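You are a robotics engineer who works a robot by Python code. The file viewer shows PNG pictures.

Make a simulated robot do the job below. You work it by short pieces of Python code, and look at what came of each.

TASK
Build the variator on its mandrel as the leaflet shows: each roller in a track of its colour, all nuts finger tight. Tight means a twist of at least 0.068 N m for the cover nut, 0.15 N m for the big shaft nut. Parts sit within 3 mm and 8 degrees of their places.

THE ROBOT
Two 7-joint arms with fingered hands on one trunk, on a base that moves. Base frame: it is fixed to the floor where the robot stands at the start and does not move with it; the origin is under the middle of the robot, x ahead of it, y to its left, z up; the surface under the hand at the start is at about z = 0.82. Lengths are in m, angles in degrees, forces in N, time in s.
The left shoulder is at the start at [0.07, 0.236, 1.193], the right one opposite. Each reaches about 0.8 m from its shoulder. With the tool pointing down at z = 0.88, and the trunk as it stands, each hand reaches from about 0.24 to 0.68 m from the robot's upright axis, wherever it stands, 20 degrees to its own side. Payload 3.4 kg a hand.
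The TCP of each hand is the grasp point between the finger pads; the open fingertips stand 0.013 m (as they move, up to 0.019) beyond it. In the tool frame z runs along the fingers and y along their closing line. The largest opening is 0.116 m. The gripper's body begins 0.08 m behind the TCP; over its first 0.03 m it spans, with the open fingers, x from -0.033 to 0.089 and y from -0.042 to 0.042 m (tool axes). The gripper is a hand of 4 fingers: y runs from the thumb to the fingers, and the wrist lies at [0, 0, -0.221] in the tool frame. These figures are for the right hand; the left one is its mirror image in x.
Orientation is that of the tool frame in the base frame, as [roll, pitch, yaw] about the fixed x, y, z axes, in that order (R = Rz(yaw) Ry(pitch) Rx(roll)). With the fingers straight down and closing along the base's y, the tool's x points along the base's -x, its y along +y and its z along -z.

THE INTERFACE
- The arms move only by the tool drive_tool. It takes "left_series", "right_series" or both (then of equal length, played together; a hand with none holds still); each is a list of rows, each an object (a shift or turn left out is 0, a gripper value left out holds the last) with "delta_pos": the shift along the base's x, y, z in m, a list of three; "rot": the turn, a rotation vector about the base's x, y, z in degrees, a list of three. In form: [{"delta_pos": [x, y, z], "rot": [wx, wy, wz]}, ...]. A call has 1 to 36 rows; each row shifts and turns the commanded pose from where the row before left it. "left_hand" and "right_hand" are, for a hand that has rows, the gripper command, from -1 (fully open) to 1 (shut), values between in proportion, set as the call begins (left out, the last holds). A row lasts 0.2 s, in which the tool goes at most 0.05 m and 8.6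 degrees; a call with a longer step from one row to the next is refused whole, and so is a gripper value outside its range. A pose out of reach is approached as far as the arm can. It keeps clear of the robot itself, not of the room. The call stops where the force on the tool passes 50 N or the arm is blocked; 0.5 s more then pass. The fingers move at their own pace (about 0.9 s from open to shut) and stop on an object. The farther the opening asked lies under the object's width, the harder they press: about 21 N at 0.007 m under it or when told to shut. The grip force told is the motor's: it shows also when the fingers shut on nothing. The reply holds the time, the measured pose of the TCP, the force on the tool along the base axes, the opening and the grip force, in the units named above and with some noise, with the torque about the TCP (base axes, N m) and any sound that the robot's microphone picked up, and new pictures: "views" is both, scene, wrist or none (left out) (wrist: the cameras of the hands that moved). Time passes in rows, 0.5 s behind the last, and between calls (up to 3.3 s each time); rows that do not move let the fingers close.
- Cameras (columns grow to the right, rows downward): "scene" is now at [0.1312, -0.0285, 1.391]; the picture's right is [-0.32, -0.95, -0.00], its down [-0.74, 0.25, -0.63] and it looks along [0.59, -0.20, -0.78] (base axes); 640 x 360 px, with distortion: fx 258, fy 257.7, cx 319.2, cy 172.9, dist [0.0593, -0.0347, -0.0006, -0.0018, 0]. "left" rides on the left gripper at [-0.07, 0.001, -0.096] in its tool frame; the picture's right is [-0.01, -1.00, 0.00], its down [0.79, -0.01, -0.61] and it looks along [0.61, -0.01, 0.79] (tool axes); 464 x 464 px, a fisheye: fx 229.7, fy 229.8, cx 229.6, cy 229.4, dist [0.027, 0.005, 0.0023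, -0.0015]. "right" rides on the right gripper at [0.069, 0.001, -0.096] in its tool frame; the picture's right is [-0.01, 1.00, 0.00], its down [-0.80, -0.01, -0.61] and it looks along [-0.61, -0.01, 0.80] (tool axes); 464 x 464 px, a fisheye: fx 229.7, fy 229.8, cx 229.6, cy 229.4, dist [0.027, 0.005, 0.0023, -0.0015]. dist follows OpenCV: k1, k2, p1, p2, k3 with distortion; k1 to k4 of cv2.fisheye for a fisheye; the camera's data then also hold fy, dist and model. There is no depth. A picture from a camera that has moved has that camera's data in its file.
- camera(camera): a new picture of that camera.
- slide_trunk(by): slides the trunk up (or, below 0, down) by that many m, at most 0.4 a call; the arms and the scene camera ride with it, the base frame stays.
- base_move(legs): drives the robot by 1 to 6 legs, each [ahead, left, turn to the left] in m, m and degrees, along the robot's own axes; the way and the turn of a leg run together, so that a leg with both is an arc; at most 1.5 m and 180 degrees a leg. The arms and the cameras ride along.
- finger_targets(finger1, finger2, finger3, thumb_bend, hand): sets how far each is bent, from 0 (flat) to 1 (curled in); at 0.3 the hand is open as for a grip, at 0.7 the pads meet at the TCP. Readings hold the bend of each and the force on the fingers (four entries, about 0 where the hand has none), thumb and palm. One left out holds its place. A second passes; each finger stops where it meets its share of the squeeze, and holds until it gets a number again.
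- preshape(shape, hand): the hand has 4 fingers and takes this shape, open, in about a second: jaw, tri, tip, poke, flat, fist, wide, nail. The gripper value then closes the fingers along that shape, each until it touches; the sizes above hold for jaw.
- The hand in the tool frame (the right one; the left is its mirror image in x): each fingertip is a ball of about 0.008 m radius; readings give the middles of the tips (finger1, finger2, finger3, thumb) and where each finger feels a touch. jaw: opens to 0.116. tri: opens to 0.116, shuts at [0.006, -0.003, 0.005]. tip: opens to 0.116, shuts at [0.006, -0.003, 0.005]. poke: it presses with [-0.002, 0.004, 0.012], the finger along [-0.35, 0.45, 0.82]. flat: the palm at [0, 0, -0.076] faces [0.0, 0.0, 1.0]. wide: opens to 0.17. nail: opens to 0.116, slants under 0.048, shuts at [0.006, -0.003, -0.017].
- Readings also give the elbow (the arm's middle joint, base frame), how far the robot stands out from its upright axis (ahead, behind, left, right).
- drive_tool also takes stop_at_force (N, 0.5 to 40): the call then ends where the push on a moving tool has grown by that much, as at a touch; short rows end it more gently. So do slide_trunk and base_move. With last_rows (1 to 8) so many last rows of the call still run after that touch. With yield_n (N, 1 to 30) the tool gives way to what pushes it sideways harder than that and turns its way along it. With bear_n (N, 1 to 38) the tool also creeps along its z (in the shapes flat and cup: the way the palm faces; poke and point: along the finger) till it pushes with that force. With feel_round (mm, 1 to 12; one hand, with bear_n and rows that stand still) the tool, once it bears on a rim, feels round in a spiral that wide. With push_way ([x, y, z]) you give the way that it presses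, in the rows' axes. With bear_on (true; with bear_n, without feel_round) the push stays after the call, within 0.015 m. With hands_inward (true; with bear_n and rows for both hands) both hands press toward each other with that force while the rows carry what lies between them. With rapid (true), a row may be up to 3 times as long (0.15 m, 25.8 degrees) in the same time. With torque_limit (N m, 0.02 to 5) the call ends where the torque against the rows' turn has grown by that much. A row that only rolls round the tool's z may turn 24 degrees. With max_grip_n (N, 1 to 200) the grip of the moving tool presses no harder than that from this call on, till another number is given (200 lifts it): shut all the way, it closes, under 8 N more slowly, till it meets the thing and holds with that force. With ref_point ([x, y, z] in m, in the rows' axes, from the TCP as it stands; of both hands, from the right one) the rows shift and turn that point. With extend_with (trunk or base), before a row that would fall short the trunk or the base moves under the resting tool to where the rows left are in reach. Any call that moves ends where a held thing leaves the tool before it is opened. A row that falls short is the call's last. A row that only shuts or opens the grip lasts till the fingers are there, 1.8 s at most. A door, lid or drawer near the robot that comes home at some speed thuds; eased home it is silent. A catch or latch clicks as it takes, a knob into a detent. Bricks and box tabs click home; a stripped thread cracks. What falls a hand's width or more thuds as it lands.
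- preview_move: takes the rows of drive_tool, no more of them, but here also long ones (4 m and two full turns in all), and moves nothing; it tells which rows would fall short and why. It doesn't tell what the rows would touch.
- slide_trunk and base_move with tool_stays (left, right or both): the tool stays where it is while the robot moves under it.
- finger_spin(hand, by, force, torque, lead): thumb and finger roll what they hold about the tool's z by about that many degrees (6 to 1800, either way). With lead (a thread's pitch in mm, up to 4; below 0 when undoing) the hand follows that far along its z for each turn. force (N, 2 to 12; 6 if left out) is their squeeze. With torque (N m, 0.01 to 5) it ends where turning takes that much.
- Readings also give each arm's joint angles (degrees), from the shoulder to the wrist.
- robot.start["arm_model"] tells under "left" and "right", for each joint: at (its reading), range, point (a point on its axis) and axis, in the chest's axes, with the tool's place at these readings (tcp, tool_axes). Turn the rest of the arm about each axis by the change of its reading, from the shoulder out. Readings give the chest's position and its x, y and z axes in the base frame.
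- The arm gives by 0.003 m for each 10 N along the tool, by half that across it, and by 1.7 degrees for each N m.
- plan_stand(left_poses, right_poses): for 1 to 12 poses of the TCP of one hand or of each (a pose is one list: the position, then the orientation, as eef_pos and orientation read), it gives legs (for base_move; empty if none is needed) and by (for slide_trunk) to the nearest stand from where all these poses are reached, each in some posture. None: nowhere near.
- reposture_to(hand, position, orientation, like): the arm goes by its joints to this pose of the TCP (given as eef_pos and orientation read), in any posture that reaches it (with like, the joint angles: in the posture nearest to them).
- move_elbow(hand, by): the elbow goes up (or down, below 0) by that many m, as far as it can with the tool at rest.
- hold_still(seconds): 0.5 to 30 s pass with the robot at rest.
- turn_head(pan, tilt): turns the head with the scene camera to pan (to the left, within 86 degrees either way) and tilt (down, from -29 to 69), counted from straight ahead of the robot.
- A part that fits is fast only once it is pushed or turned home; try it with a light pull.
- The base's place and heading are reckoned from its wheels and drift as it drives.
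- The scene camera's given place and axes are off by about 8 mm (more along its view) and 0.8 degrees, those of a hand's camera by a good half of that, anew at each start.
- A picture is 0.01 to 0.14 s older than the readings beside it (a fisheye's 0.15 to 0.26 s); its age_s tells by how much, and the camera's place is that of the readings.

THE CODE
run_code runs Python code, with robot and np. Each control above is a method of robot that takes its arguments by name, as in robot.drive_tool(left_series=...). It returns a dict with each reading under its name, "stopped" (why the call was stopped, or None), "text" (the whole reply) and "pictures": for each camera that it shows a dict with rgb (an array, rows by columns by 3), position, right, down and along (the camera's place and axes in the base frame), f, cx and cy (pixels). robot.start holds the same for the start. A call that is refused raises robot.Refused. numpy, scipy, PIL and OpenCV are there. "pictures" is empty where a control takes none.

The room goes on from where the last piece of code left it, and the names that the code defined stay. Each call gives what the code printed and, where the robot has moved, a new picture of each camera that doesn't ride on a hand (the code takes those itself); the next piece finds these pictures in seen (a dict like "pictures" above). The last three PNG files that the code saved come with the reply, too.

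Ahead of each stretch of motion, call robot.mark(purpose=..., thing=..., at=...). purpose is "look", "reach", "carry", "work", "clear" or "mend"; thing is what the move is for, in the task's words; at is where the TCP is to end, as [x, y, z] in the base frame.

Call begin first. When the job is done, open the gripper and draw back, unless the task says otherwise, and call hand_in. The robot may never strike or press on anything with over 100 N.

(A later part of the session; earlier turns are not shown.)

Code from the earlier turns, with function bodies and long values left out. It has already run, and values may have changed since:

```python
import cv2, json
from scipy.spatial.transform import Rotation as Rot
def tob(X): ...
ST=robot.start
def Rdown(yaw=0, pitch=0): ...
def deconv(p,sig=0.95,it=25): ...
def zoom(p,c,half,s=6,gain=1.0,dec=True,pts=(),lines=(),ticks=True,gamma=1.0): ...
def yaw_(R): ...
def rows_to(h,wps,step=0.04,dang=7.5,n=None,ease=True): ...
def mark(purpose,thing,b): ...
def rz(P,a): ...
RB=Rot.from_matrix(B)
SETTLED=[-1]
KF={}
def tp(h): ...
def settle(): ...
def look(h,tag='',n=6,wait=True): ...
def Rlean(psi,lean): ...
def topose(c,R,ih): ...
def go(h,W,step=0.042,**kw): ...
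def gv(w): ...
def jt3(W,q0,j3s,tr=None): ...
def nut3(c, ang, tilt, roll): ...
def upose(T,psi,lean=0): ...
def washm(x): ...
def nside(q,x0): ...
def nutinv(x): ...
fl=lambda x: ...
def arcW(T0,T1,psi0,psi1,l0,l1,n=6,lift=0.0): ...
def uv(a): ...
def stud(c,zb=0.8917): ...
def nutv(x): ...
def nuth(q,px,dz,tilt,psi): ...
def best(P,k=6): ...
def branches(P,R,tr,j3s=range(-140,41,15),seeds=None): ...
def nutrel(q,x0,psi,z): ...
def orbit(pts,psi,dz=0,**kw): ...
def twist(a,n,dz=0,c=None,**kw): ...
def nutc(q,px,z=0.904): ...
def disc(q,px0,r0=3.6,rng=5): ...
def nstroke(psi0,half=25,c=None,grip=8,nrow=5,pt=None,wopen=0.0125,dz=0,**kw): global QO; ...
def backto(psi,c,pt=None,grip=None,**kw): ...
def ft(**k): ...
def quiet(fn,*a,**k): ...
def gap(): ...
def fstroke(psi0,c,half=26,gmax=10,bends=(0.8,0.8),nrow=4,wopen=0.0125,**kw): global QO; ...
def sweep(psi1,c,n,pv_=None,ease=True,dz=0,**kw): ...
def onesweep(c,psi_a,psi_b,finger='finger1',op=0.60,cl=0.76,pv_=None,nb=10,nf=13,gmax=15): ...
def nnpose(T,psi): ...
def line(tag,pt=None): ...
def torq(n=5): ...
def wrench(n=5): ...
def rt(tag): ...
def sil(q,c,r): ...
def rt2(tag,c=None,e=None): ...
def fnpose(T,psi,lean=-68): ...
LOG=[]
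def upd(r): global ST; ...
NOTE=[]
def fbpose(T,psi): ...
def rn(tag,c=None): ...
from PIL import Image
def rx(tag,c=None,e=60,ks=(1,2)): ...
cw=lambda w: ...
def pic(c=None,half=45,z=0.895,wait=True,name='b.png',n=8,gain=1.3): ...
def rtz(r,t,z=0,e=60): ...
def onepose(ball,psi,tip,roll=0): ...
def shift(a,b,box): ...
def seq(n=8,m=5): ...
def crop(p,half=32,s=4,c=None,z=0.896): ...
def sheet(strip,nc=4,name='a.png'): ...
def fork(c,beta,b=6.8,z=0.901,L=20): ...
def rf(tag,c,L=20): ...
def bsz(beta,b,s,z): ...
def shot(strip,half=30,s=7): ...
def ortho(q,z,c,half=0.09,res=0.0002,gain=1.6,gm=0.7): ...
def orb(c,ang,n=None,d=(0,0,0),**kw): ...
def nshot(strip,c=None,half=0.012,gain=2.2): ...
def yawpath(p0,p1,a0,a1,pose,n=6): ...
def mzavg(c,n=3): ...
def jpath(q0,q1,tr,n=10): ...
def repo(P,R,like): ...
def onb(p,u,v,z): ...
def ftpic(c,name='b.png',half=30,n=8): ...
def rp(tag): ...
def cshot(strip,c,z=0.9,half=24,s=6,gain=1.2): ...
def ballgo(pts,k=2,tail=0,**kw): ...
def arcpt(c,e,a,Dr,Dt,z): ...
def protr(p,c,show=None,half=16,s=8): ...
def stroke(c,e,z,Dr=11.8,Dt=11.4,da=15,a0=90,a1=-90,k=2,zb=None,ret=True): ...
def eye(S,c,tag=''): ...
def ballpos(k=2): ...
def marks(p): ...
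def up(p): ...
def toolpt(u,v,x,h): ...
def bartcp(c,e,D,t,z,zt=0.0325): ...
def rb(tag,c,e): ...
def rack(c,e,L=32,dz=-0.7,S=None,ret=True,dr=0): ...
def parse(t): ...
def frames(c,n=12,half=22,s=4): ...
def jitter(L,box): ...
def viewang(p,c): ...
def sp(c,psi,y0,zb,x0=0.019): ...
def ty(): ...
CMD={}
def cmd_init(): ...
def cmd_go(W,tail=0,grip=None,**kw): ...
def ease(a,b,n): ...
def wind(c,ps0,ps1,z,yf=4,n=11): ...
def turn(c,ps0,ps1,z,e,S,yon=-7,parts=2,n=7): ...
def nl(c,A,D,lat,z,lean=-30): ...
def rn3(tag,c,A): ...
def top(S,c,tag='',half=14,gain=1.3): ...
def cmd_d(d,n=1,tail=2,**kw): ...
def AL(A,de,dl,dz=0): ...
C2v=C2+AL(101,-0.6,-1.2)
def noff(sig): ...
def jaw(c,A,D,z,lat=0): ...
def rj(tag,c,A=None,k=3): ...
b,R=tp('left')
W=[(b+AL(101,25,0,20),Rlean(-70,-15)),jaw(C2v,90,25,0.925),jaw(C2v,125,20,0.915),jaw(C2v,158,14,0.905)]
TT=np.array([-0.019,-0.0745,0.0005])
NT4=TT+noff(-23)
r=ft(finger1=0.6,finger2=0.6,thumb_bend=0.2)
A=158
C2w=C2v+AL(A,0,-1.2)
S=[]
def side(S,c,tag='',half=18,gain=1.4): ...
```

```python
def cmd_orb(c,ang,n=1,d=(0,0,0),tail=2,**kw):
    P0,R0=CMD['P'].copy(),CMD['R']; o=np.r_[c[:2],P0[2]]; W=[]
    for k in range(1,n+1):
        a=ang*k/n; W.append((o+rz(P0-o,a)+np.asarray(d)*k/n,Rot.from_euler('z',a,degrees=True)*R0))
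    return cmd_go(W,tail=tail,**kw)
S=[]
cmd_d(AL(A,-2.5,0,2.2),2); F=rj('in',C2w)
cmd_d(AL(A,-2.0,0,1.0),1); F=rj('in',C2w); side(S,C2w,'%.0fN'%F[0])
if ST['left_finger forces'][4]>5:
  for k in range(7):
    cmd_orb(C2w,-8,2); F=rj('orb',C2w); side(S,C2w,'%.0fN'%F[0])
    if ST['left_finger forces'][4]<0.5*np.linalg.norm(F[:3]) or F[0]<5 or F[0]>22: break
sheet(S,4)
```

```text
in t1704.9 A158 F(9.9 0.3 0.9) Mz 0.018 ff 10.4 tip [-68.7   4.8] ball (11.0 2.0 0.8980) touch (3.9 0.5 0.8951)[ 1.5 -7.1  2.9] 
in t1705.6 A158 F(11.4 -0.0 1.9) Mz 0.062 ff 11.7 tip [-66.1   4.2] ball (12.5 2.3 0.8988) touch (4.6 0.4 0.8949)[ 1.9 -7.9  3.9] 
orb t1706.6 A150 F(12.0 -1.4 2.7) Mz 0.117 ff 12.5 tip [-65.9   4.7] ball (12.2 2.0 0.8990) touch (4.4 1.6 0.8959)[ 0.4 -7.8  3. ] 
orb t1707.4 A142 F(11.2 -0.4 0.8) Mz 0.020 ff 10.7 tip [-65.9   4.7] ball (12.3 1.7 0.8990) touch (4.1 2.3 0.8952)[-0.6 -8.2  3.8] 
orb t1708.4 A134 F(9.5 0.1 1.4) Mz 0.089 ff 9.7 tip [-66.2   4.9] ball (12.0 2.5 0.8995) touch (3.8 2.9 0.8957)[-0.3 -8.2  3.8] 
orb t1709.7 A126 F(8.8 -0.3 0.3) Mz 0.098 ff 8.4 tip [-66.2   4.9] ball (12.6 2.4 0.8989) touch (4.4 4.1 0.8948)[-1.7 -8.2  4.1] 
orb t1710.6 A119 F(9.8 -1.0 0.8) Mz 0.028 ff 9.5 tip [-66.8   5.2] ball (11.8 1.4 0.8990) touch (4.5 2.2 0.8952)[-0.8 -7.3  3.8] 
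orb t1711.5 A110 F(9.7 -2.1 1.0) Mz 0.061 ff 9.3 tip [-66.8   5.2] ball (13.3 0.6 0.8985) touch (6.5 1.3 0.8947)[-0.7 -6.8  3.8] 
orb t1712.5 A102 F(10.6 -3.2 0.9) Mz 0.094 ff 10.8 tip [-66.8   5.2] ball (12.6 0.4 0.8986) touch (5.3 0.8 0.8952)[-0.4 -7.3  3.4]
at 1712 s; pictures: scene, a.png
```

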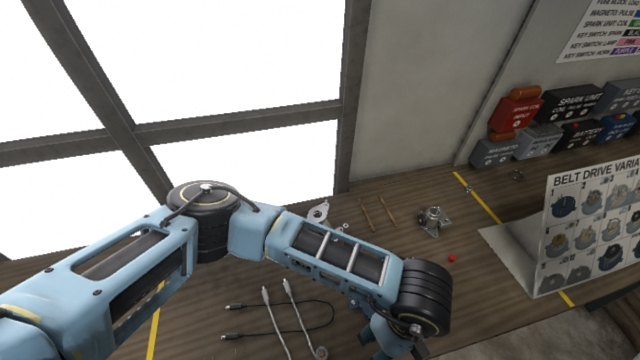

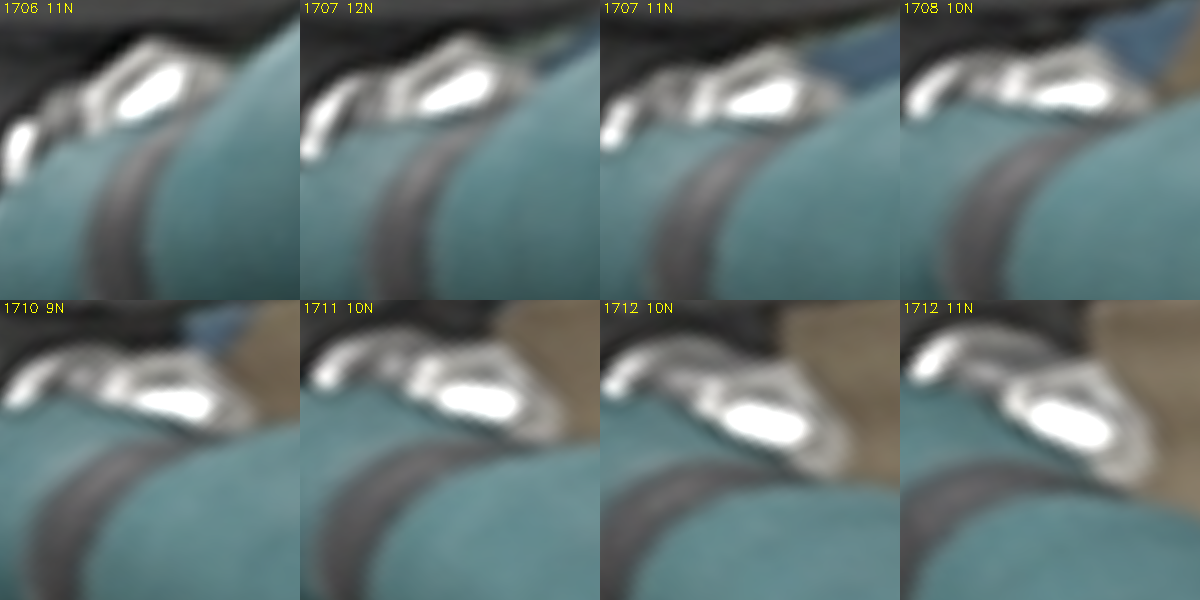

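```python
S=[]; A=102
cmd_d(AL(A,12,0,-2.5),3,tail=1); rj('eased',C2w)
cmd_orb(C2w,25,3,tail=1); A=127; rj('back',C2w); side(S,C2w,'free')
cmd_d(AL(A,-6,0.5,0.5),2); rj('in',C2w)
cmd_d(AL(A,-6,0,2.0),2); F=rj('in',C2w)
if ST['left_finger forces'][4]>5:
    quiet(ft,thumb_bend=0.14); KF.clear(); F=rj('brace',C2w); print(ST['left_bend'],ST['left_gripper_force']); side(S,C2w,'%.0fN'%F[0])
sheet(S,2)
```

```text
eased t1713.5 A102 F(2.7 -0.7 0.2) Mz 0.009 ff 3.0 tip [-74.    0.6] ball (12.6 1.6 0.9004) touch (4.4 2.5 0.8943)[-0.9 -8.2  6.1] 
back t1715.0 A127 F(3.0 -0.7 -0.6) Mz 0.103 ff 3.3 tip [-73.9   2.6] ball (12.1 3.5 0.9000) touch (3.7 2.9 0.8970)[ 0.6 -8.4  3. ] 
in t1715.8 A127 F(8.2 0.1 3.2) Mz 0.009 ff 8.9 tip [-71.4   2.7] ball (11.5 3.4 0.9004) touch (3.7 4.2 0.8957)[-0.8 -7.8  4.7] 
in t1716.7 A127 F(11.8 0.3 4.1) Mz 0.063 ff 13.1 tip [-66.4   5.6] ball (12.3 3.7 0.8991) touch (4.8 3.2 0.8954)[ 0.5 -7.5  3.7] 
brace t1718.0 A127 F(16.3 0.2 2.8) Mz 0.154 ff 18.3 tip [-70.5   4.7] ball (10.6 2.6 0.8996) touch (4.0 3.0 0.8965)[-0.4 -6.6  3.1] 
[0.6, 0.6, 0.67, 0.18] 9.1
at 1718 s; pictures: scene, a.png
```

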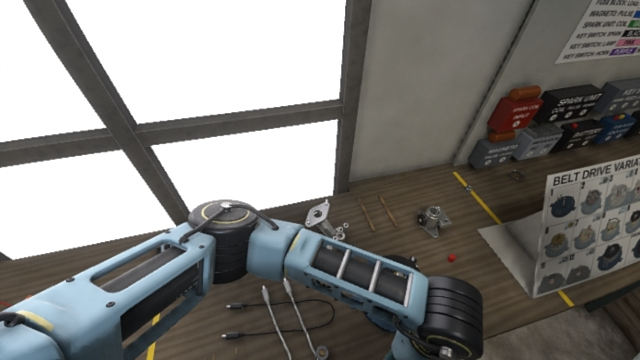

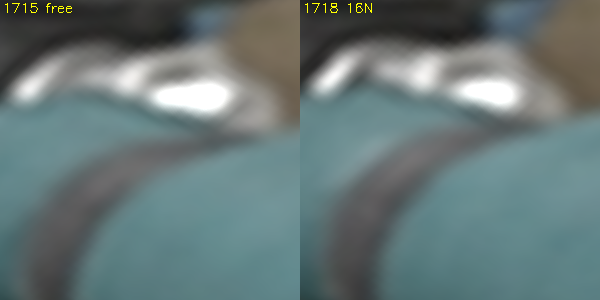

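```python
S=S[-1:]
cmd_d(AL(A,-3,0,0.8),2); F=rj('in',C2w); side(S,C2w,'%.0fN'%F[0])
if ST['left_finger forces'][4]>10:
  for k in range(6):
    cmd_orb(C2w,-5.5,2); F=rj('orb',C2w); side(S,C2w,'%.0fN'%F[0])
    if ST['left_finger forces'][4]<0.5*np.linalg.norm(F[:3]) or F[0]<8 or F[0]>28: break
sheet(S,4); print(NOTE[-1], [l for s in LOG[-8:] for l in (s if isinstance(s,str) else s['text']).split('\n') if 'sound' in l or 'heard' in l])
```

```text
in t1719.1 A127 F(20.9 -0.5 0.9) Mz 0.119 ff 20.7 tip [-67.1   3.7] ball (12.6 2.9 0.9008) touch (4.2 2.6 0.8953)[ 0.3 -8.5  5.4] 
orb t1720.6 A122 F(19.8 -0.3 3.6) Mz 0.114 ff 19.5 tip [-66.6   3.5] ball (13.0 2.5 0.9011) touch (5.2 3.0 0.8959)[-0.5 -7.8  5.2] 
orb t1721.6 A117 F(20.3 0.1 3.2) Mz -0.057 ff 19.9 tip [-66.6   3.5] ball (12.7 2.0 0.9011) touch (4.3 2.2 0.8958)[-0.2 -8.4  5.3] 
orb t1723.1 A111 F(20.2 -0.1 3.6) Mz -0.205 ff 20.2 tip [-67.6   3.8] ball (10.3 1.5 0.9012) touch (4.1 0.4 0.8972)[ 1.1 -6.2  4. ] 
orb t1724.6 A105 F(18.2 -1.1 1.8) Mz 0.210 ff 19.2 tip [-69.9   2.4] ball (9.2 5.3 0.9033) touch (1.8 1.8 0.8975)[ 3.5 -7.3  5.8] 
orb t1726.1 A100 F(20.2 -2.0 4.8) Mz 0.571 ff 26.3 tip [-71.3   2.3] ball (8.9 4.8 0.9027) touch (2.8 1.5 0.8980)[ 3.3 -6.1  4.6] 
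orb t1727.6 A95 F(21.0 -1.7 6.4) Mz 0.449 ff 26.3 tip [-69.    3.6] ball (10.4 3.9 0.9026) touch (2.4 2.6 0.8986)[ 1.3 -8.   4.1] 
(1337.1, 'stopped in row 2 (left hand): the held thing left the tool; the commanded pose is now the measured one') []
at 1728 s; pictures: scene, a.png
```

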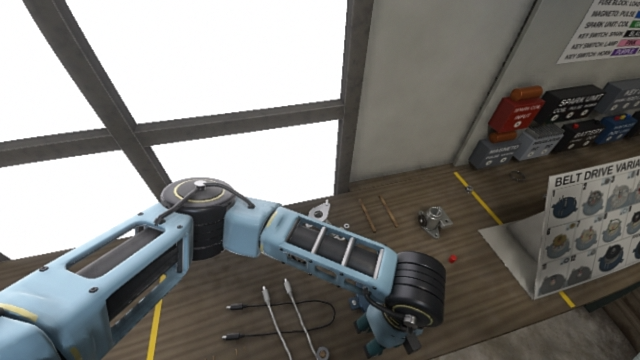

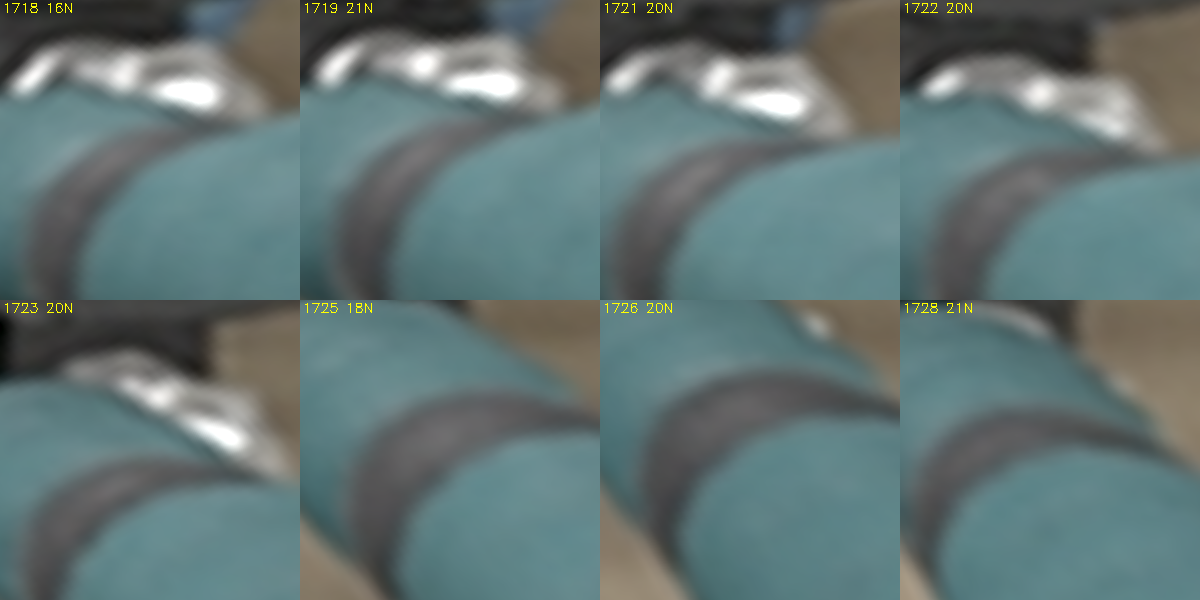

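```python
A=95; S=[]
mark('clear','cover nut',CMD['P']+AL(A,26,0,0))
cmd_d(AL(A,14,0,-2),3,tail=0); rj('ease',C2w); quiet(ft,thumb_bend=0.2); KF.clear(); rj('ease',C2w)
cmd_d(AL(A,14,0,0),2,tail=2); rj('off',C2w); side(S,C2w)
SETTLED[0]=ST['t']; p=look('left',n=8); q=deconv(p,0.85,8)
Image.fromarray(ortho(q,0.8977,C2w,0.014,0.014/300,1.3,0.75)).save('a.png')
Image.fromarray(zoom(p,(370,200),90,5,gain=1.4,gamma=0.7,pts=marks(p))).save('b.png')
```

```text
ease t1728.8 A95 F(12.4 4.2 -0.9) Mz 0.034 ff 12.1 tip [-78.9  -0.9] ball (10.3 0.3 0.9024) touch (2.3 0.3 0.8996)[ 0.  -8.   2.8] 
ease t1729.7 A94 F(8.8 -0.7 -0.1) Mz -0.183 ff 7.4 tip [-76.9  -1.6] ball (10.7 0.9 0.9042) touch (3.0 1.5 0.8994)[-0.6 -7.7  4.8] 
off t1730.7 A94 F(0.0 0.1 -0.1) Mz -0.020 ff 0.0 tip [-85.   -6.5] ball (15.6 2.1 0.9080)
at 1731 s; pictures: scene, a.png, b.png
```

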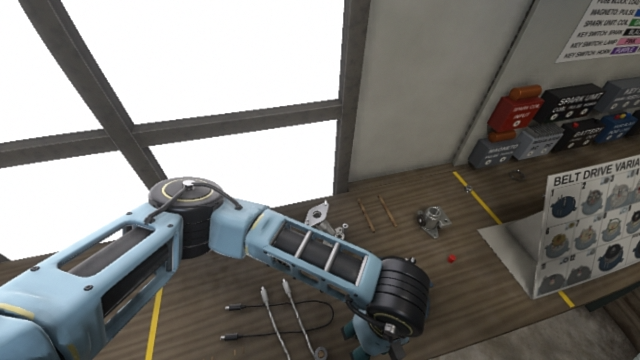

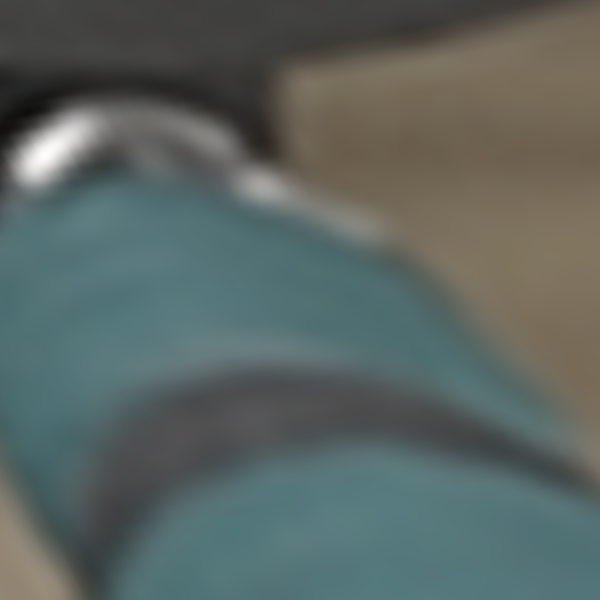

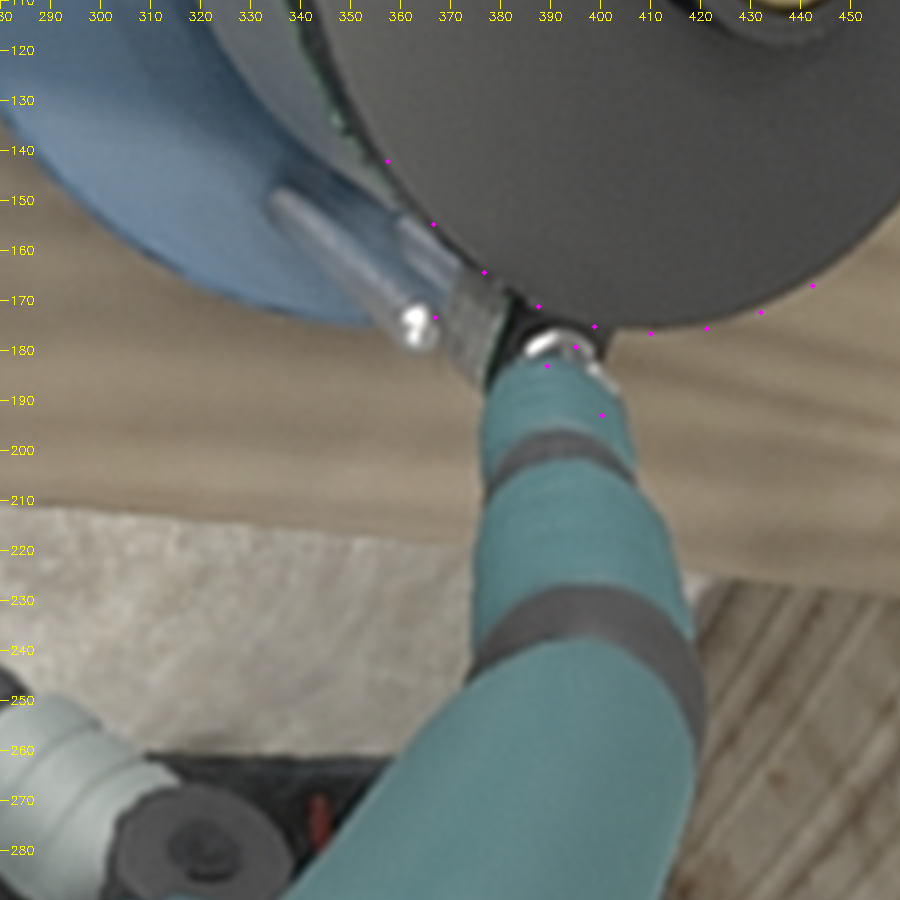

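```python
print(ST['left_bend'])
mark('reach','cover nut',jaw(C2w,150,14,0.90)[0])
quiet(ft,thumb_bend=0.24); cmd_orb(C2w,52,7,d=AL(147,3,0,0),tail=2); rj('out',C2w); print(ST['left_bend'])
SETTLED[0]=ST['t']; p=look('left',n=8); q=deconv(p,0.85,8)
im=ortho(q,0.8977,C2w,0.012,0.012/300,1.3,0.75).copy()
for a in range(0,360,30):
    x,y=300-290*np.sin(np.radians(a)),300-290*np.cos(np.radians(a)); cv2.putText(im,str(a),(int(np.clip(x-12,0,565)),int(np.clip(y+5,12,595))),0,0.5,(255,255,0),1)
Image.fromarray(im).save('a.png')
```

```text
[0.6, 0.6, 0.67, 0.23]
out t1733.5 A146 F(-0.8 -0.2 0.2) Mz 0.036 ff 0.0 tip [-71.7   1.9] ball (29.8 0.8 0.9010)  
[0.6, 0.6, 0.67, 0.21]
at 1734 s; pictures: scene, a.png
```

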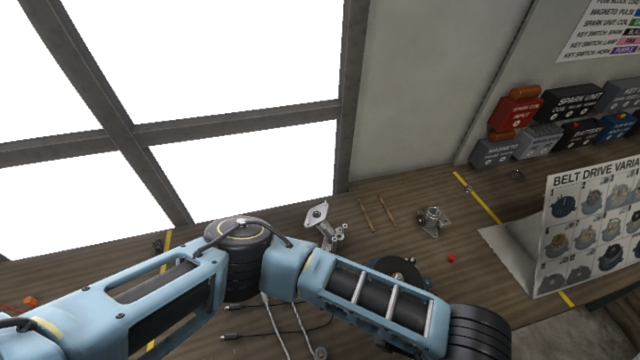

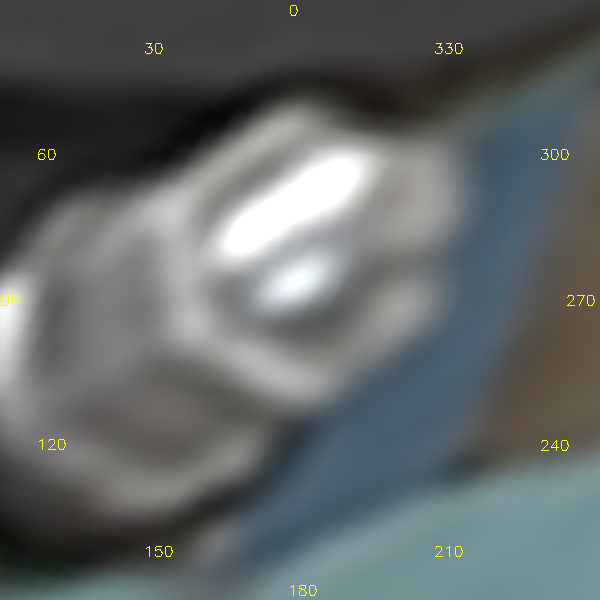

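```python
def balloff(c,A,k=3):
    b,R=tp('left'); v=b+(RB*R).apply(np.array(ST['left_fingertips'][k]))-np.r_[c[:2],0]; return np.array([v@uv(A)*1e3,v@uv(A-90)*1e3,v[2]*1e3])
S=[]; mark('work','cover nut',jaw(C2w,120,0,0.895)[0])
quiet(ft,thumb_bend=0.2); cmd_orb(C2w,7,1,d=AL(150,-8,0,0),tail=3); A=153; settle(); o=balloff(C2w,A); rj('out',C2w)
cmd_d(AL(A,14.5-o[0],2.3-o[1],898.6-o[2]),2); rj('near',C2w)
cmd_d(AL(A,-7,0,0.5),2); rj('in',C2w)
cmd_d(AL(A,-7,0,2.2),2); F=rj('in',C2w); side(S,C2w,'%.0fN'%F[0])
if ST['left_finger forces'][4]>5:
    quiet(ft,thumb_bend=0.14); KF.clear(); F=rj('brace',C2w)
    cmd_d(AL(A,-2.5,0,0.3),2); F=rj('in',C2w); side(S,C2w,'%.0fN'%F[0])
sheet(S,2)
```

```text
out t1736.1 A153 F(-0.3 0.5 -0.3) Mz -0.058 ff 0.0 tip [-74.9   0. ] ball (17.6 -0.2 0.9032)  
near t1737.0 A153 F(-0.2 0.1 0.2) Mz -0.014 ff 0.1 tip [-74.9   0. ] ball (15.5 3.7 0.9002)  
in t1738.3 A153 F(3.6 -0.8 0.6) Mz 0.042 ff 6.3 tip [-73.2   0.3] ball (13.0 4.3 0.8983) touch (4.0 4.8 0.8942)[-0.5 -9.   4.1] 
in t1739.2 A153 F(10.9 -1.1 -0.3) Mz 0.052 ff 12.1 tip [-71.    2.4] ball (11.7 3.4 0.8990) touch (2.6 3.4 0.8973)[ 0.  -9.1  1.6] 
brace t1740.9 A153 F(15.4 -1.5 -0.4) Mz 0.132 ff 17.3 tip [-74.2   0.2] ball (9.8 3.5 0.9010) touch (3.1 1.8 0.8971)[ 1.7 -6.8  3.9] 
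in t1741.8 A153 F(20.2 -1.9 0.8) Mz 0.115 ff 20.2 tip [-73.1   1. ] ball (9.2 3.3 0.9011) touch (3.1 1.7 0.8968)[ 1.6 -6.2  4.2]
at 1742 s; pictures: scene, a.png
```

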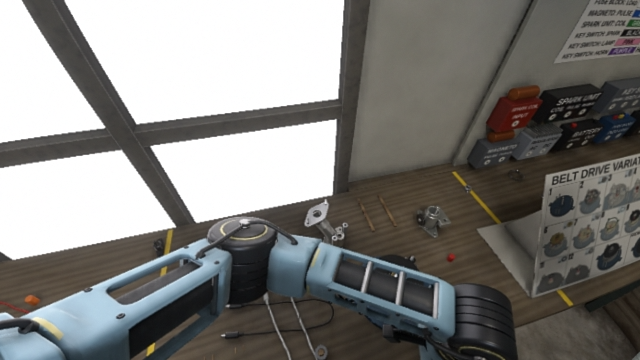

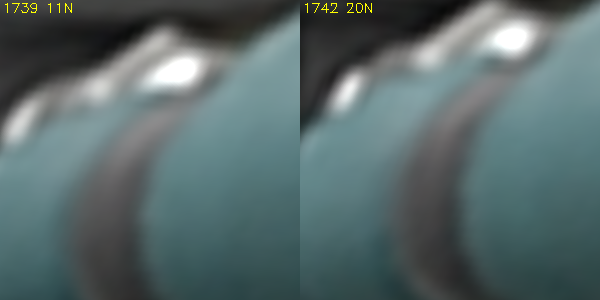

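```python
S=S[-1:]
for k in range(7):
    cmd_orb(C2w,-5,2); F=rj('orb',C2w); side(S,C2w,'%.0fN'%F[0])
    if abs(ST['left_finger forces'][4]-np.linalg.norm(F[:3]))>5 or F[0]<8 or F[0]>28 or abs(F[3])>0.3: break
sheet(S,4)
```

```text
orb t1743.1 A148 F(20.5 -1.9 2.4) Mz 0.097 ff 19.3 tip [-73.    1.9] ball (9.9 4.1 0.9008) touch (3.2 3.5 0.8968)[ 0.6 -6.7  4. ] 
orb t1744.0 A143 F(19.0 -1.8 2.8) Mz 0.089 ff 18.8 tip [-71.7   2.2] ball (10.9 4.2 0.8999) touch (3.2 3.2 0.8974)[ 1.  -7.7  2.5] 
orb t1744.9 A138 F(18.5 -2.2 2.1) Mz 0.128 ff 18.6 tip [-72.3   2.1] ball (10.5 3.2 0.9005) touch (3.8 3.2 0.8975)[ 0.  -6.7  2.9] 
orb t1746.0 A133 F(19.4 -3.0 2.7) Mz 0.103 ff 19.9 tip [-71.   2.] ball (11.6 3.3 0.9006) touch (4.8 2.9 0.8975)[ 0.4 -6.7  3.1] 
orb t1746.9 A128 F(19.7 -2.9 2.0) Mz 0.108 ff 19.9 tip [-71.   2.] ball (12.8 1.9 0.9009) touch (5.2 1.9 0.8973)[ 0.1 -7.5  3.6] 
orb t1747.8 A123 F(20.6 -3.3 4.2) Mz 0.119 ff 21.0 tip [-71.   2.] ball (11.8 2.2 0.9006) touch (4.7 0.6 0.8975)[ 1.6 -7.1  3.1] 
orb t1748.7 A118 F(20.2 -4.0 4.5) Mz 0.106 ff 20.1 tip [-71.   2.] ball (12.2 2.3 0.9009) touch (5.5 1.1 0.8975)[ 1.2 -6.7  3.4]
at 1749 s; pictures: scene, a.png
```

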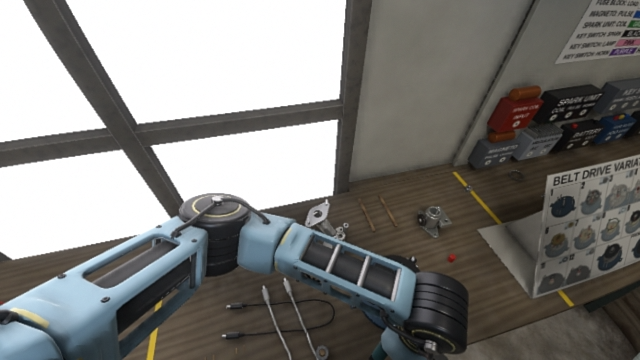

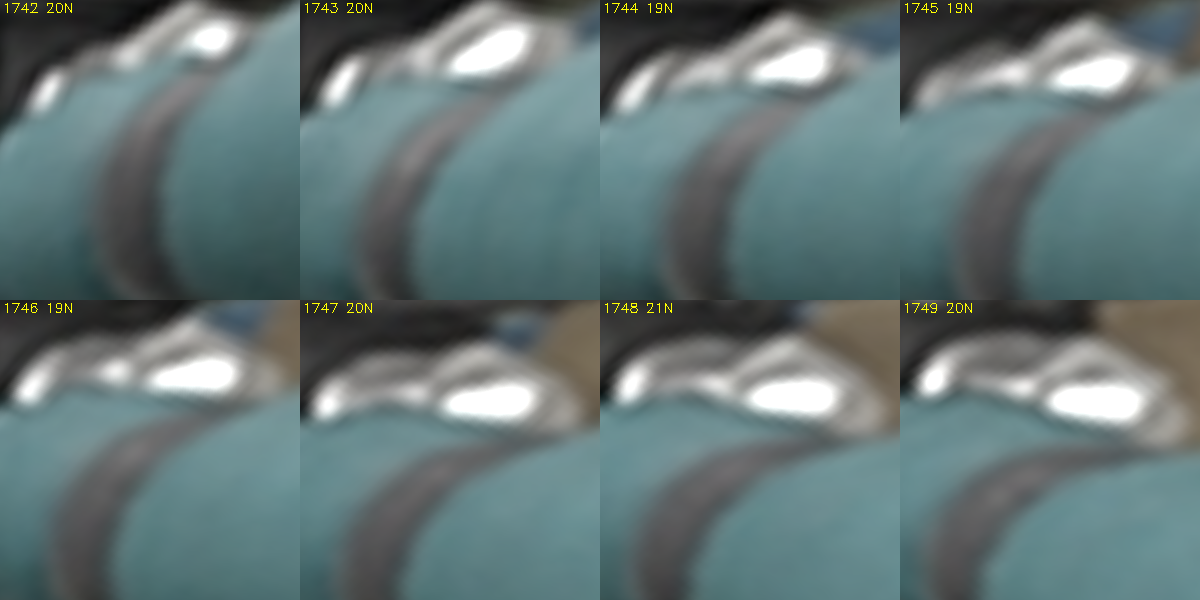

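```python
S=[]; A=118
cmd_d(AL(A,14,0,-5.8),3,tail=0); rj('eased',C2w)
cmd_orb(C2w,38,5,tail=1); A=156; rj('back',C2w); side(S,C2w,'back')
cmd_d(AL(A,-14,0,4.8),4); F=rj('in',C2w)
if abs(ST['left_finger forces'][4]-np.linalg.norm(F[:3]))<5:
    cmd_d(AL(A,-6.5,0,1.5),3); F=rj('in',C2w); side(S,C2w,'%.0fN'%F[0])
    for k in range(6):
        if abs(ST['left_finger forces'][4]-np.linalg.norm(F[:3]))>6 or F[0]<8 or F[0]>33 or abs(F[3])>0.35: break
        cmd_orb(C2w,-5,2); F=rj('orb',C2w); side(S,C2w,'%.0fN'%F[0])
sheet(S,4)
```

```text
eased t1749.8 A118 F(11.3 -3.6 1.9) Mz 0.101 ff 11.1 tip [-80.8  -2.6] ball (12.9 1.6 0.8991) touch (5.8 0.1 0.8957)[ 1.5 -7.1  3.4] 
back t1751.5 A156 F(12.5 0.8 -1.8) Mz -0.088 ff 12.8 tip [-84.3  -5.1] ball (9.8 3.8 0.8995) touch (3.9 1.3 0.8961)[ 2.5 -5.9  3.4] 
in t1752.8 A156 F(23.7 0.1 3.4) Mz 0.063 ff 22.2 tip [-77.    0.2] ball (7.0 4.4 0.9019) touch (-0.1 0.8 0.8983)[ 3.6 -7.1  3.7] 
in t1753.9 A156 F(29.1 0.0 6.5) Mz 0.079 ff 31.3 tip [-71.6   2.4] ball (8.6 5.1 0.9035) touch (1.3 1.3 0.8989)[ 3.8 -7.3  4.7] 
orb t1754.8 A152 F(29.1 0.5 7.3) Mz 0.162 ff 32.4 tip [-71.6   2.4] ball (8.3 5.8 0.9032) touch (1.4 2.2 0.8987)[ 3.6 -6.9  4.5] 
orb t1755.7 A147 F(30.0 0.2 8.7) Mz 0.095 ff 33.9 tip [-71.6   2.4] ball (9.1 4.7 0.9029) touch (0.9 1.8 0.8988)[ 2.9 -8.2  4.2] 
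orb t1756.9 A142 F(28.5 0.4 7.4) Mz 0.104 ff 32.1 tip [-70.4   3.4] ball (8.5 3.2 0.9027) touch (1.4 0.3 0.8990)[ 2.9 -7.1  3.8] 
orb t1758.0 A137 F(29.8 0.5 8.0) Mz 0.085 ff 33.4 tip [-71.6   3. ] ball (7.8 4.0 0.9030) touch (1.2 2.6 0.8994)[ 1.4 -6.5  3.7] 
orb t1758.9 A132 F(30.2 -0.6 8.1) Mz 0.167 ff 34.2 tip [-71.2   2.9] ball (8.3 3.2 0.9038) touch (1.4 2.2 0.8997)[ 1.1 -6.9  4.1] 
orb t1760.0 A127 F(30.4 -0.7 9.4) Mz 0.149 ff 35.3 tip [-71.2   2.9] ball (8.5 3.3 0.9032) touch (1.6 2.4 0.8991)[ 0.9 -6.9  4.2]
at 1760 s; pictures: scene, a.png
```

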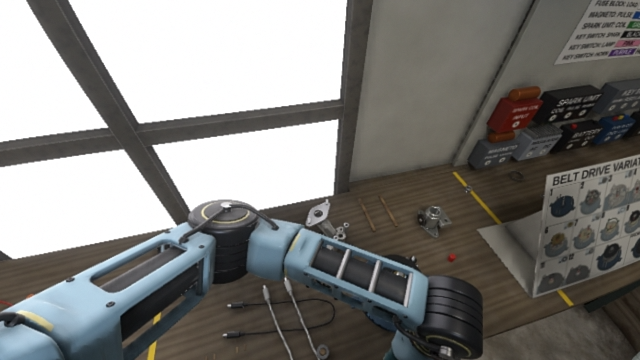

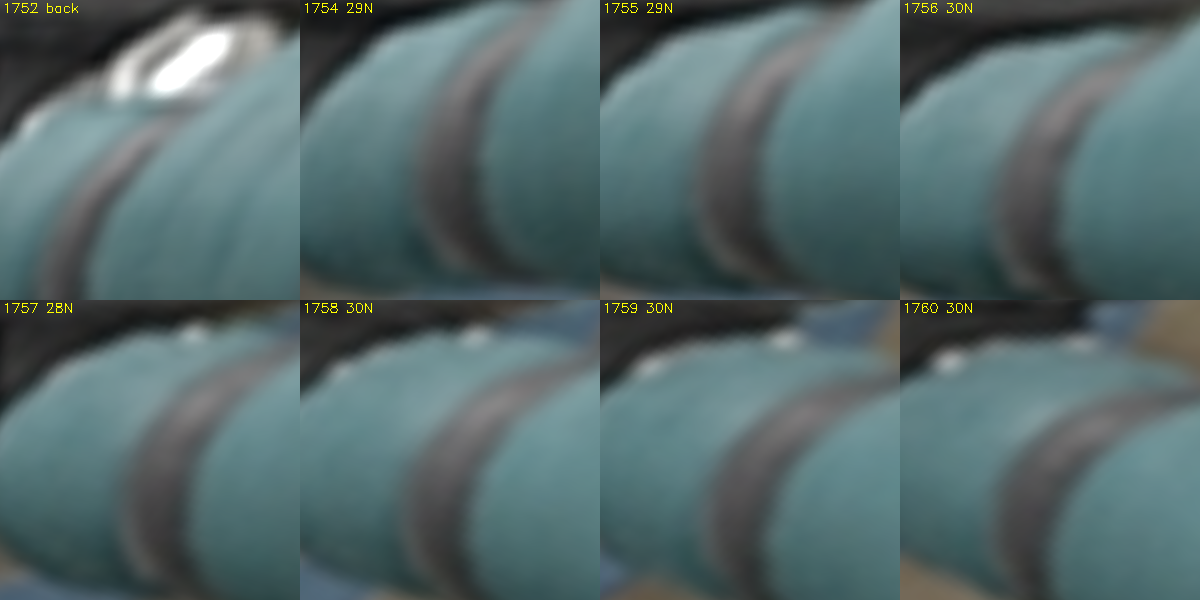

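```python
A=127
mark('clear','cover nut',CMD['P']+AL(A,45,0,0))
cmd_d(AL(A,22,0,-5),4,tail=0); rj('ease',C2w); cmd_d(AL(A,26,0,0),2,tail=2); rj('off',C2w)
def hexpic(c,name='a.png',z=0.8977,gain=1.3):
    SETTLED[0]=ST['t']; p=look('left',n=8); q=deconv(p,0.85,8)
    im=ortho(q,z,c,0.012,0.012/300,gain,0.75).copy()
    for a in range(0,360,30):
        x,y=300-290*np.sin(np.radians(a)),300-290*np.cos(np.radians(a)); cv2.putText(im,str(a),(int(np.clip(x-12,0,565)),int(np.clip(y+5,12,595))),0,0.5,(255,255,0),1)
    Image.fromarray(im).save(name); return p
p=hexpic(C2w)
```

```text
ease t1761.4 A126 F(11.9 -0.3 1.8) Mz 0.083 ff 13.4 tip [-85.5  -4.4] ball (9.2 3.3 0.9018) touch (2.5 1.0 0.9006)[ 2.3 -6.7  1.3] 
off t1762.3 A126 F(0.9 -0.3 0.6) Mz 0.022 ff 0.0 tip [-97.3 -16.4] ball (19.2 4.9 0.9130)  
at 1762 s; pictures: scene, a.png
```

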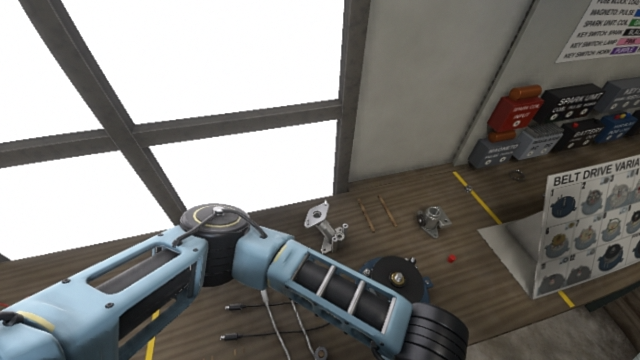

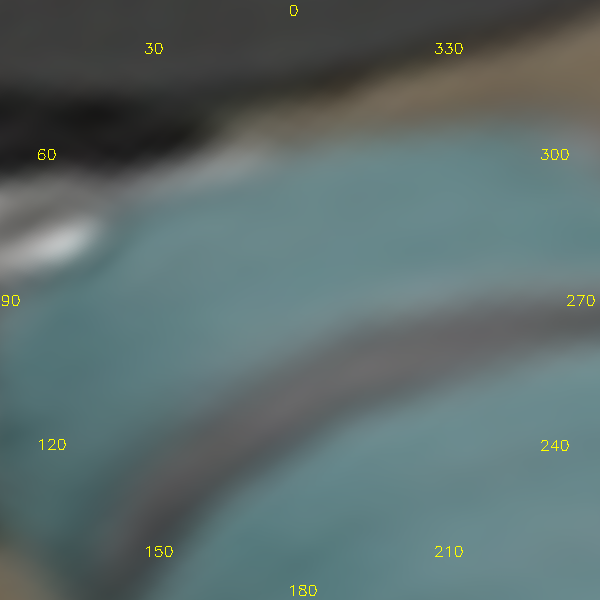

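```python
quiet(ft,thumb_bend=0.24); KF.clear(); rj('off',C2w); print(ST['left_bend'])
p=hexpic(C2w)
```

```text
off t1763.1 A126 F(-0.2 -0.0 -0.0) Mz -0.007 ff 0.0 tip [-72.    2.2] ball (44.0 3.8 0.8939)  
[0.6, 0.6, 0.67, 0.25]
at 1763 s; pictures: scene, a.png
```

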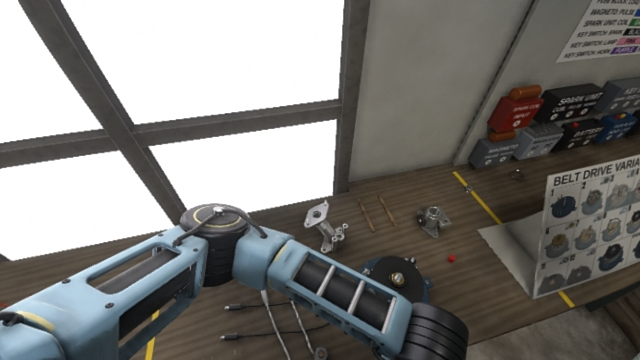

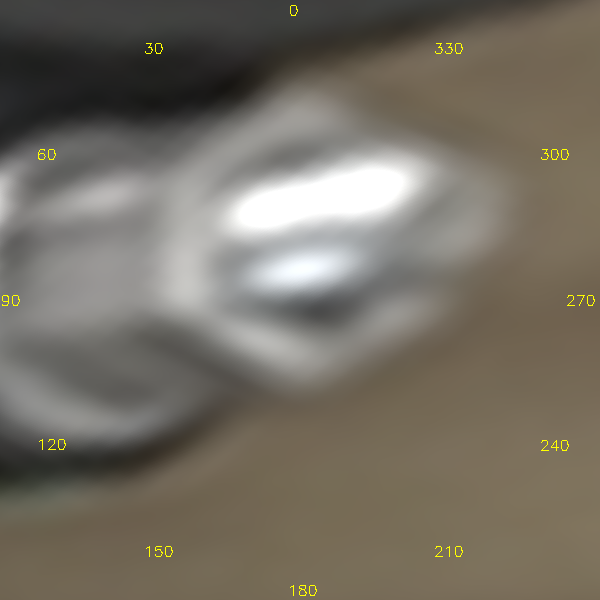

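```python
def load(c,A,N,z0=898.4,kz=0.06,step=4.5,lat=None):
    F=np.zeros(4)
    for k in range(12):
        o=balloff(c,A); ty_=-ST['left_fingertips'][3][1]*1e3
        d=min(step,max(1.0,(N-F[0])*1.05)); slope=np.interp(ty_,[62,70,78,86],[0.15,0.3,0.45,0.6])*(1 if k else 0.4)
        dz=np.clip(0.7*(z0+kz*F[0]-o[2]),-1.5,1.5)+slope*d*0.75
        cmd_d(AL(A,-d,0 if lat is None else np.clip(0.5*(lat-o[1]),-0.7,0.7),dz),2,tail=2); F=rj('in',c)
        if F[0]>N-1.2: return F,True
        if F[0]>2.5 and ST['left_finger forces'][4]<0.4*F[0]: return F,False
    return F,False
S=[]; mark('work','cover nut',jaw(C2w,130,0,0.895)[0])
quiet(ft,thumb_bend=0.09); cmd_orb(C2w,23,3,d=AL(140,-6,0,-3),tail=3); A=149; settle(); o=balloff(C2w,A); rj('out',C2w)
cmd_d(AL(A,15.5-o[0],1.0-o[1],898.4-o[2]),3,tail=3); rj('near',C2w)
F,ok=load(C2w,A,24,lat=1.0); side(S,C2w,'%.0fN'%F[0]); sheet(S,1); print(ok)
```

```text
out t1765.8 A149 F(-0.1 0.1 -0.2) Mz -0.043 ff 0.0 tip [-85.1  -5.8] ball (25.6 1.1 0.8995)  
near t1767.1 A149 F(-0.2 -0.3 -0.0) Mz 0.031 ff 0.0 tip [-85.1  -5.8] ball (14.3 2.0 0.8966)  
in t1768.8 A149 F(5.4 -0.2 -0.4) Mz -0.022 ff 7.1 tip [-85.1  -5.5] ball (11.5 1.8 0.8980) touch (3.3 1.0 0.8954)[ 0.8 -8.2  2.5] 
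in t1769.7 A149 F(10.4 -0.2 -2.1) Mz 0.050 ff 10.4 tip [-82.5  -3.4] ball (11.8 1.6 0.8984) touch (2.8 -0.7 0.8959)[ 2.3 -9.   2.5] 
in t1770.7 A149 F(13.1 0.3 -2.4) Mz 0.091 ff 13.5 tip [-80.1  -1.9] ball (12.0 0.9 0.8992) touch (4.3 -0.1 0.8961)[ 1.  -7.7  3. ] 
in t1771.5 A149 F(16.2 -0.5 -1.0) Mz 0.098 ff 16.7 tip [-77.   -1.8] ball (10.8 1.8 0.9009) touch (3.0 0.7 0.8957)[ 1.1 -7.8  5.2] 
in t1772.4 A149 F(18.7 0.6 0.6) Mz 0.014 ff 19.5 tip [-74.9   0.6] ball (11.1 0.2 0.9002) touch (2.3 -0.8 0.8960)[ 1.  -8.8  4.1] 
in t1773.3 A149 F(19.2 -1.2 2.0) Mz 0.118 ff 21.4 tip [-73.7   1. ] ball (8.0 2.1 0.9011) touch (0.1 1.6 0.8970)[ 0.6 -7.9  4.1] 
in t1774.2 A149 F(23.3 -0.0 3.1) Mz 0.055 ff 24.0 tip [-70.9   1.9] ball (8.1 0.6 0.9018) touch (1.7 0.5 0.8971)[ 0.1 -6.4  4.7] 
True
at 1774 s; pictures: scene, a.png
```

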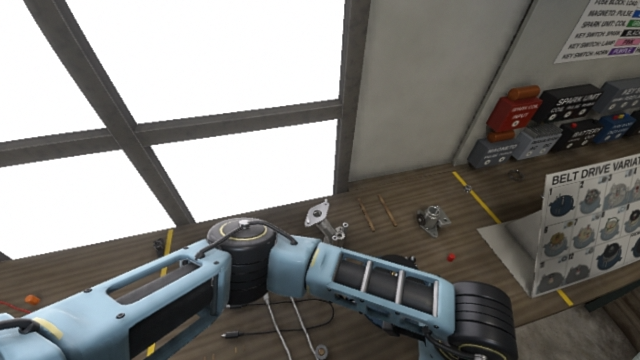

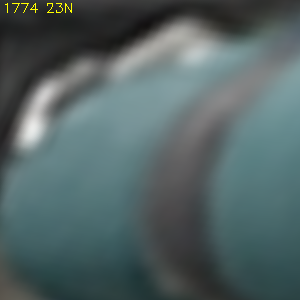

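```python
S=S[-1:]
cmd_d(AL(A,2.5,2.2,-1.6),2); F=rj('drag',C2w); side(S,C2w,'%.0fN'%F[0])
for k in range(6):
    if abs(ST['left_finger forces'][4]-np.linalg.norm(F[:3]))>6 or F[0]<8 or F[0]>30 or abs(F[3])>0.35: break
    cmd_orb(C2w,-4,2,d=AL(A-4*k,0,0.4,0)); F=rj('orb',C2w); side(S,C2w,'%.0fN'%F[0])
sheet(S,4)
```

```text
drag t1775.1 A149 F(21.2 -2.2 5.5) Mz 0.089 ff 22.1 tip [-72.1   1.7] ball (8.0 0.8 0.9022) touch (1.1 1.2 0.8977)[-0.4 -6.8  4.6] 
orb t1776.3 A145 F(21.5 -2.3 6.0) Mz 0.084 ff 24.9 tip [-72.1   1.7] ball (7.9 0.0 0.9020) touch (0.3 -0.3 0.8973)[ 0.3 -7.5  4.8] 
orb t1777.1 A141 F(20.9 -2.5 6.7) Mz 0.121 ff 32.6 tip [-72.1   1.7] ball (8.3 0.3 0.9013) touch (1.1 -0.5 0.8976)[ 0.8 -7.2  3.8]
at 1777 s; pictures: scene, a.png
```

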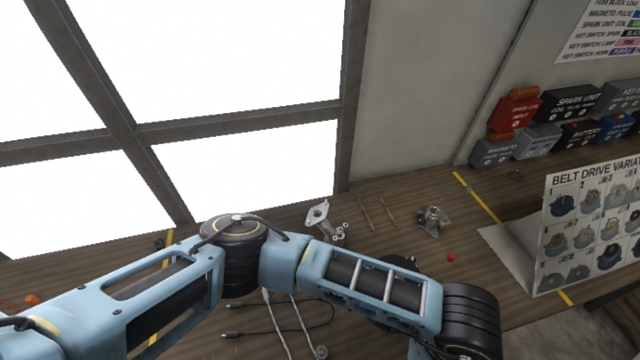

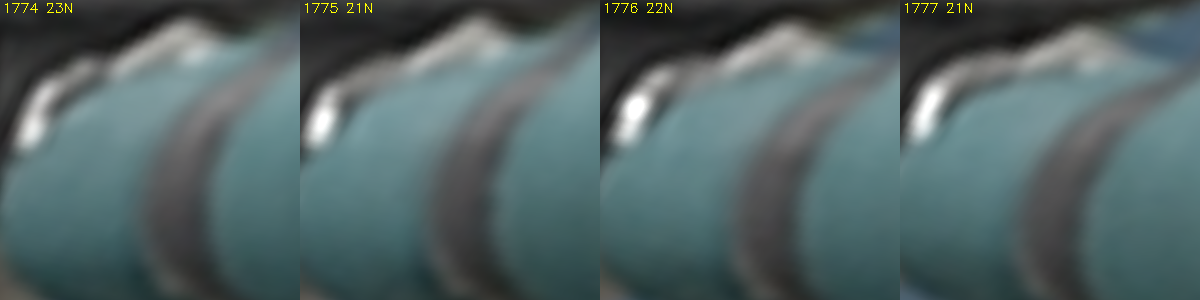

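```python
S=S[-1:]
for k in range(4):
    cmd_orb(C2w,-4,2); F=rj('orb',C2w); side(S,C2w,'%.0fN'%F[0])
    if F[0]<8 or F[0]>30 or abs(F[3])>0.2 or ST['left_finger forces'][4]>45: break
sheet(S,5)
```

```text
orb t1778.2 A137 F(21.7 -3.9 4.8) Mz 0.088 ff 23.3 tip [-72.1   1.7] ball (8.2 0.7 0.9010) touch (1.7 1.1 0.8965)[-0.4 -6.5  4.5] 
orb t1779.1 A133 F(22.7 -2.7 4.3) Mz 0.057 ff 27.9 tip [-72.1   1.7] ball (8.1 0.4 0.9010) touch (1.9 1.3 0.8962)[-0.9 -6.2  4.9] 
orb t1780.0 A129 F(24.6 -2.9 5.7) Mz 0.112 ff 32.6 tip [-72.1   1.7] ball (8.7 -0.1 0.9019) touch (3.7 0.6 0.8972)[-0.7 -5.   4.7] 
orb t1780.9 A125 F(22.0 -4.0 4.8) Mz 0.195 ff 30.4 tip [-72.1   1.7] ball (7.8 0.8 0.9013) touch (0.8 1.2 0.8971)[-0.4 -7.   4.2]
at 1781 s; pictures: scene, a.png
```

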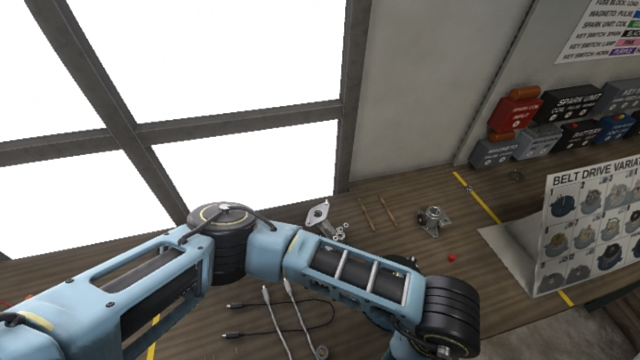

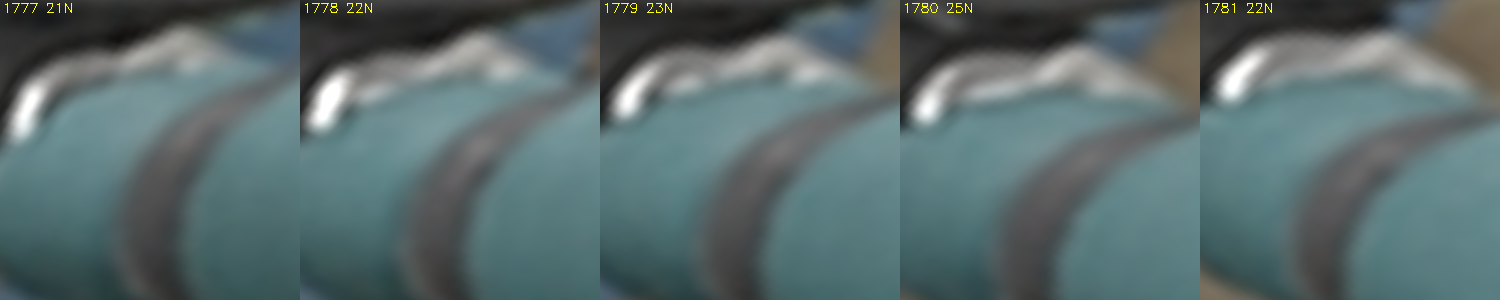

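```python
A=125; mark('clear','cover nut',CMD['P']+AL(A,40,0,0))
cmd_d(AL(A,24,0,-8),4,tail=0); rj('ease',C2w); cmd_d(AL(A,16,0,6),2,tail=0); rj('off',C2w); print(ST['left_bend'])
TT=np.array([-0.019,-0.085,-0.0058]); NT4=TT+noff(-31)
CA=np.array([0.5453,-0.4252,0.896])
mark('reach','cover nut',jaw(CA,108,14,0.90)[0])
quiet(go,'left',[jaw(np.r_[0.49,-0.43,0],115,22,0.925),jaw(CA,108,20,0.906)],step=0.025,dang=8,tail=2); KF.clear(); settle(); cmd_init(); rj('hover',CA); print(ST['left_joint angles'])
p=hexpic(CA)
```

```text
ease t1782.3 A125 F(5.7 -1.3 -0.4) Mz -0.028 ff 6.5 tip [-86.7  -8.4] ball (10.6 1.3 0.8998) touch (2.1 3.4 0.8962)[-2.1 -8.5  3.6] 
off t1783.3 A125 F(0.6 -0.7 -0.5) Mz 0.084 ff 0.0 tip [-93.2 -11.7] ball (17.8 5.2 0.9089)  
[0.6, 0.6, 0.67, 0.05]
hover t1786.1 A108 F(0.5 -0.0 -0.5) Mz -0.004 ff 0.0 tip [-93.2 -11.7] ball (18.4 -0.3 0.9160)  
[66.6, 25.7, -95.3, 118.1, -116.2, 86.9, 47.0]
at 1786 s; pictures: scene, a.png
```

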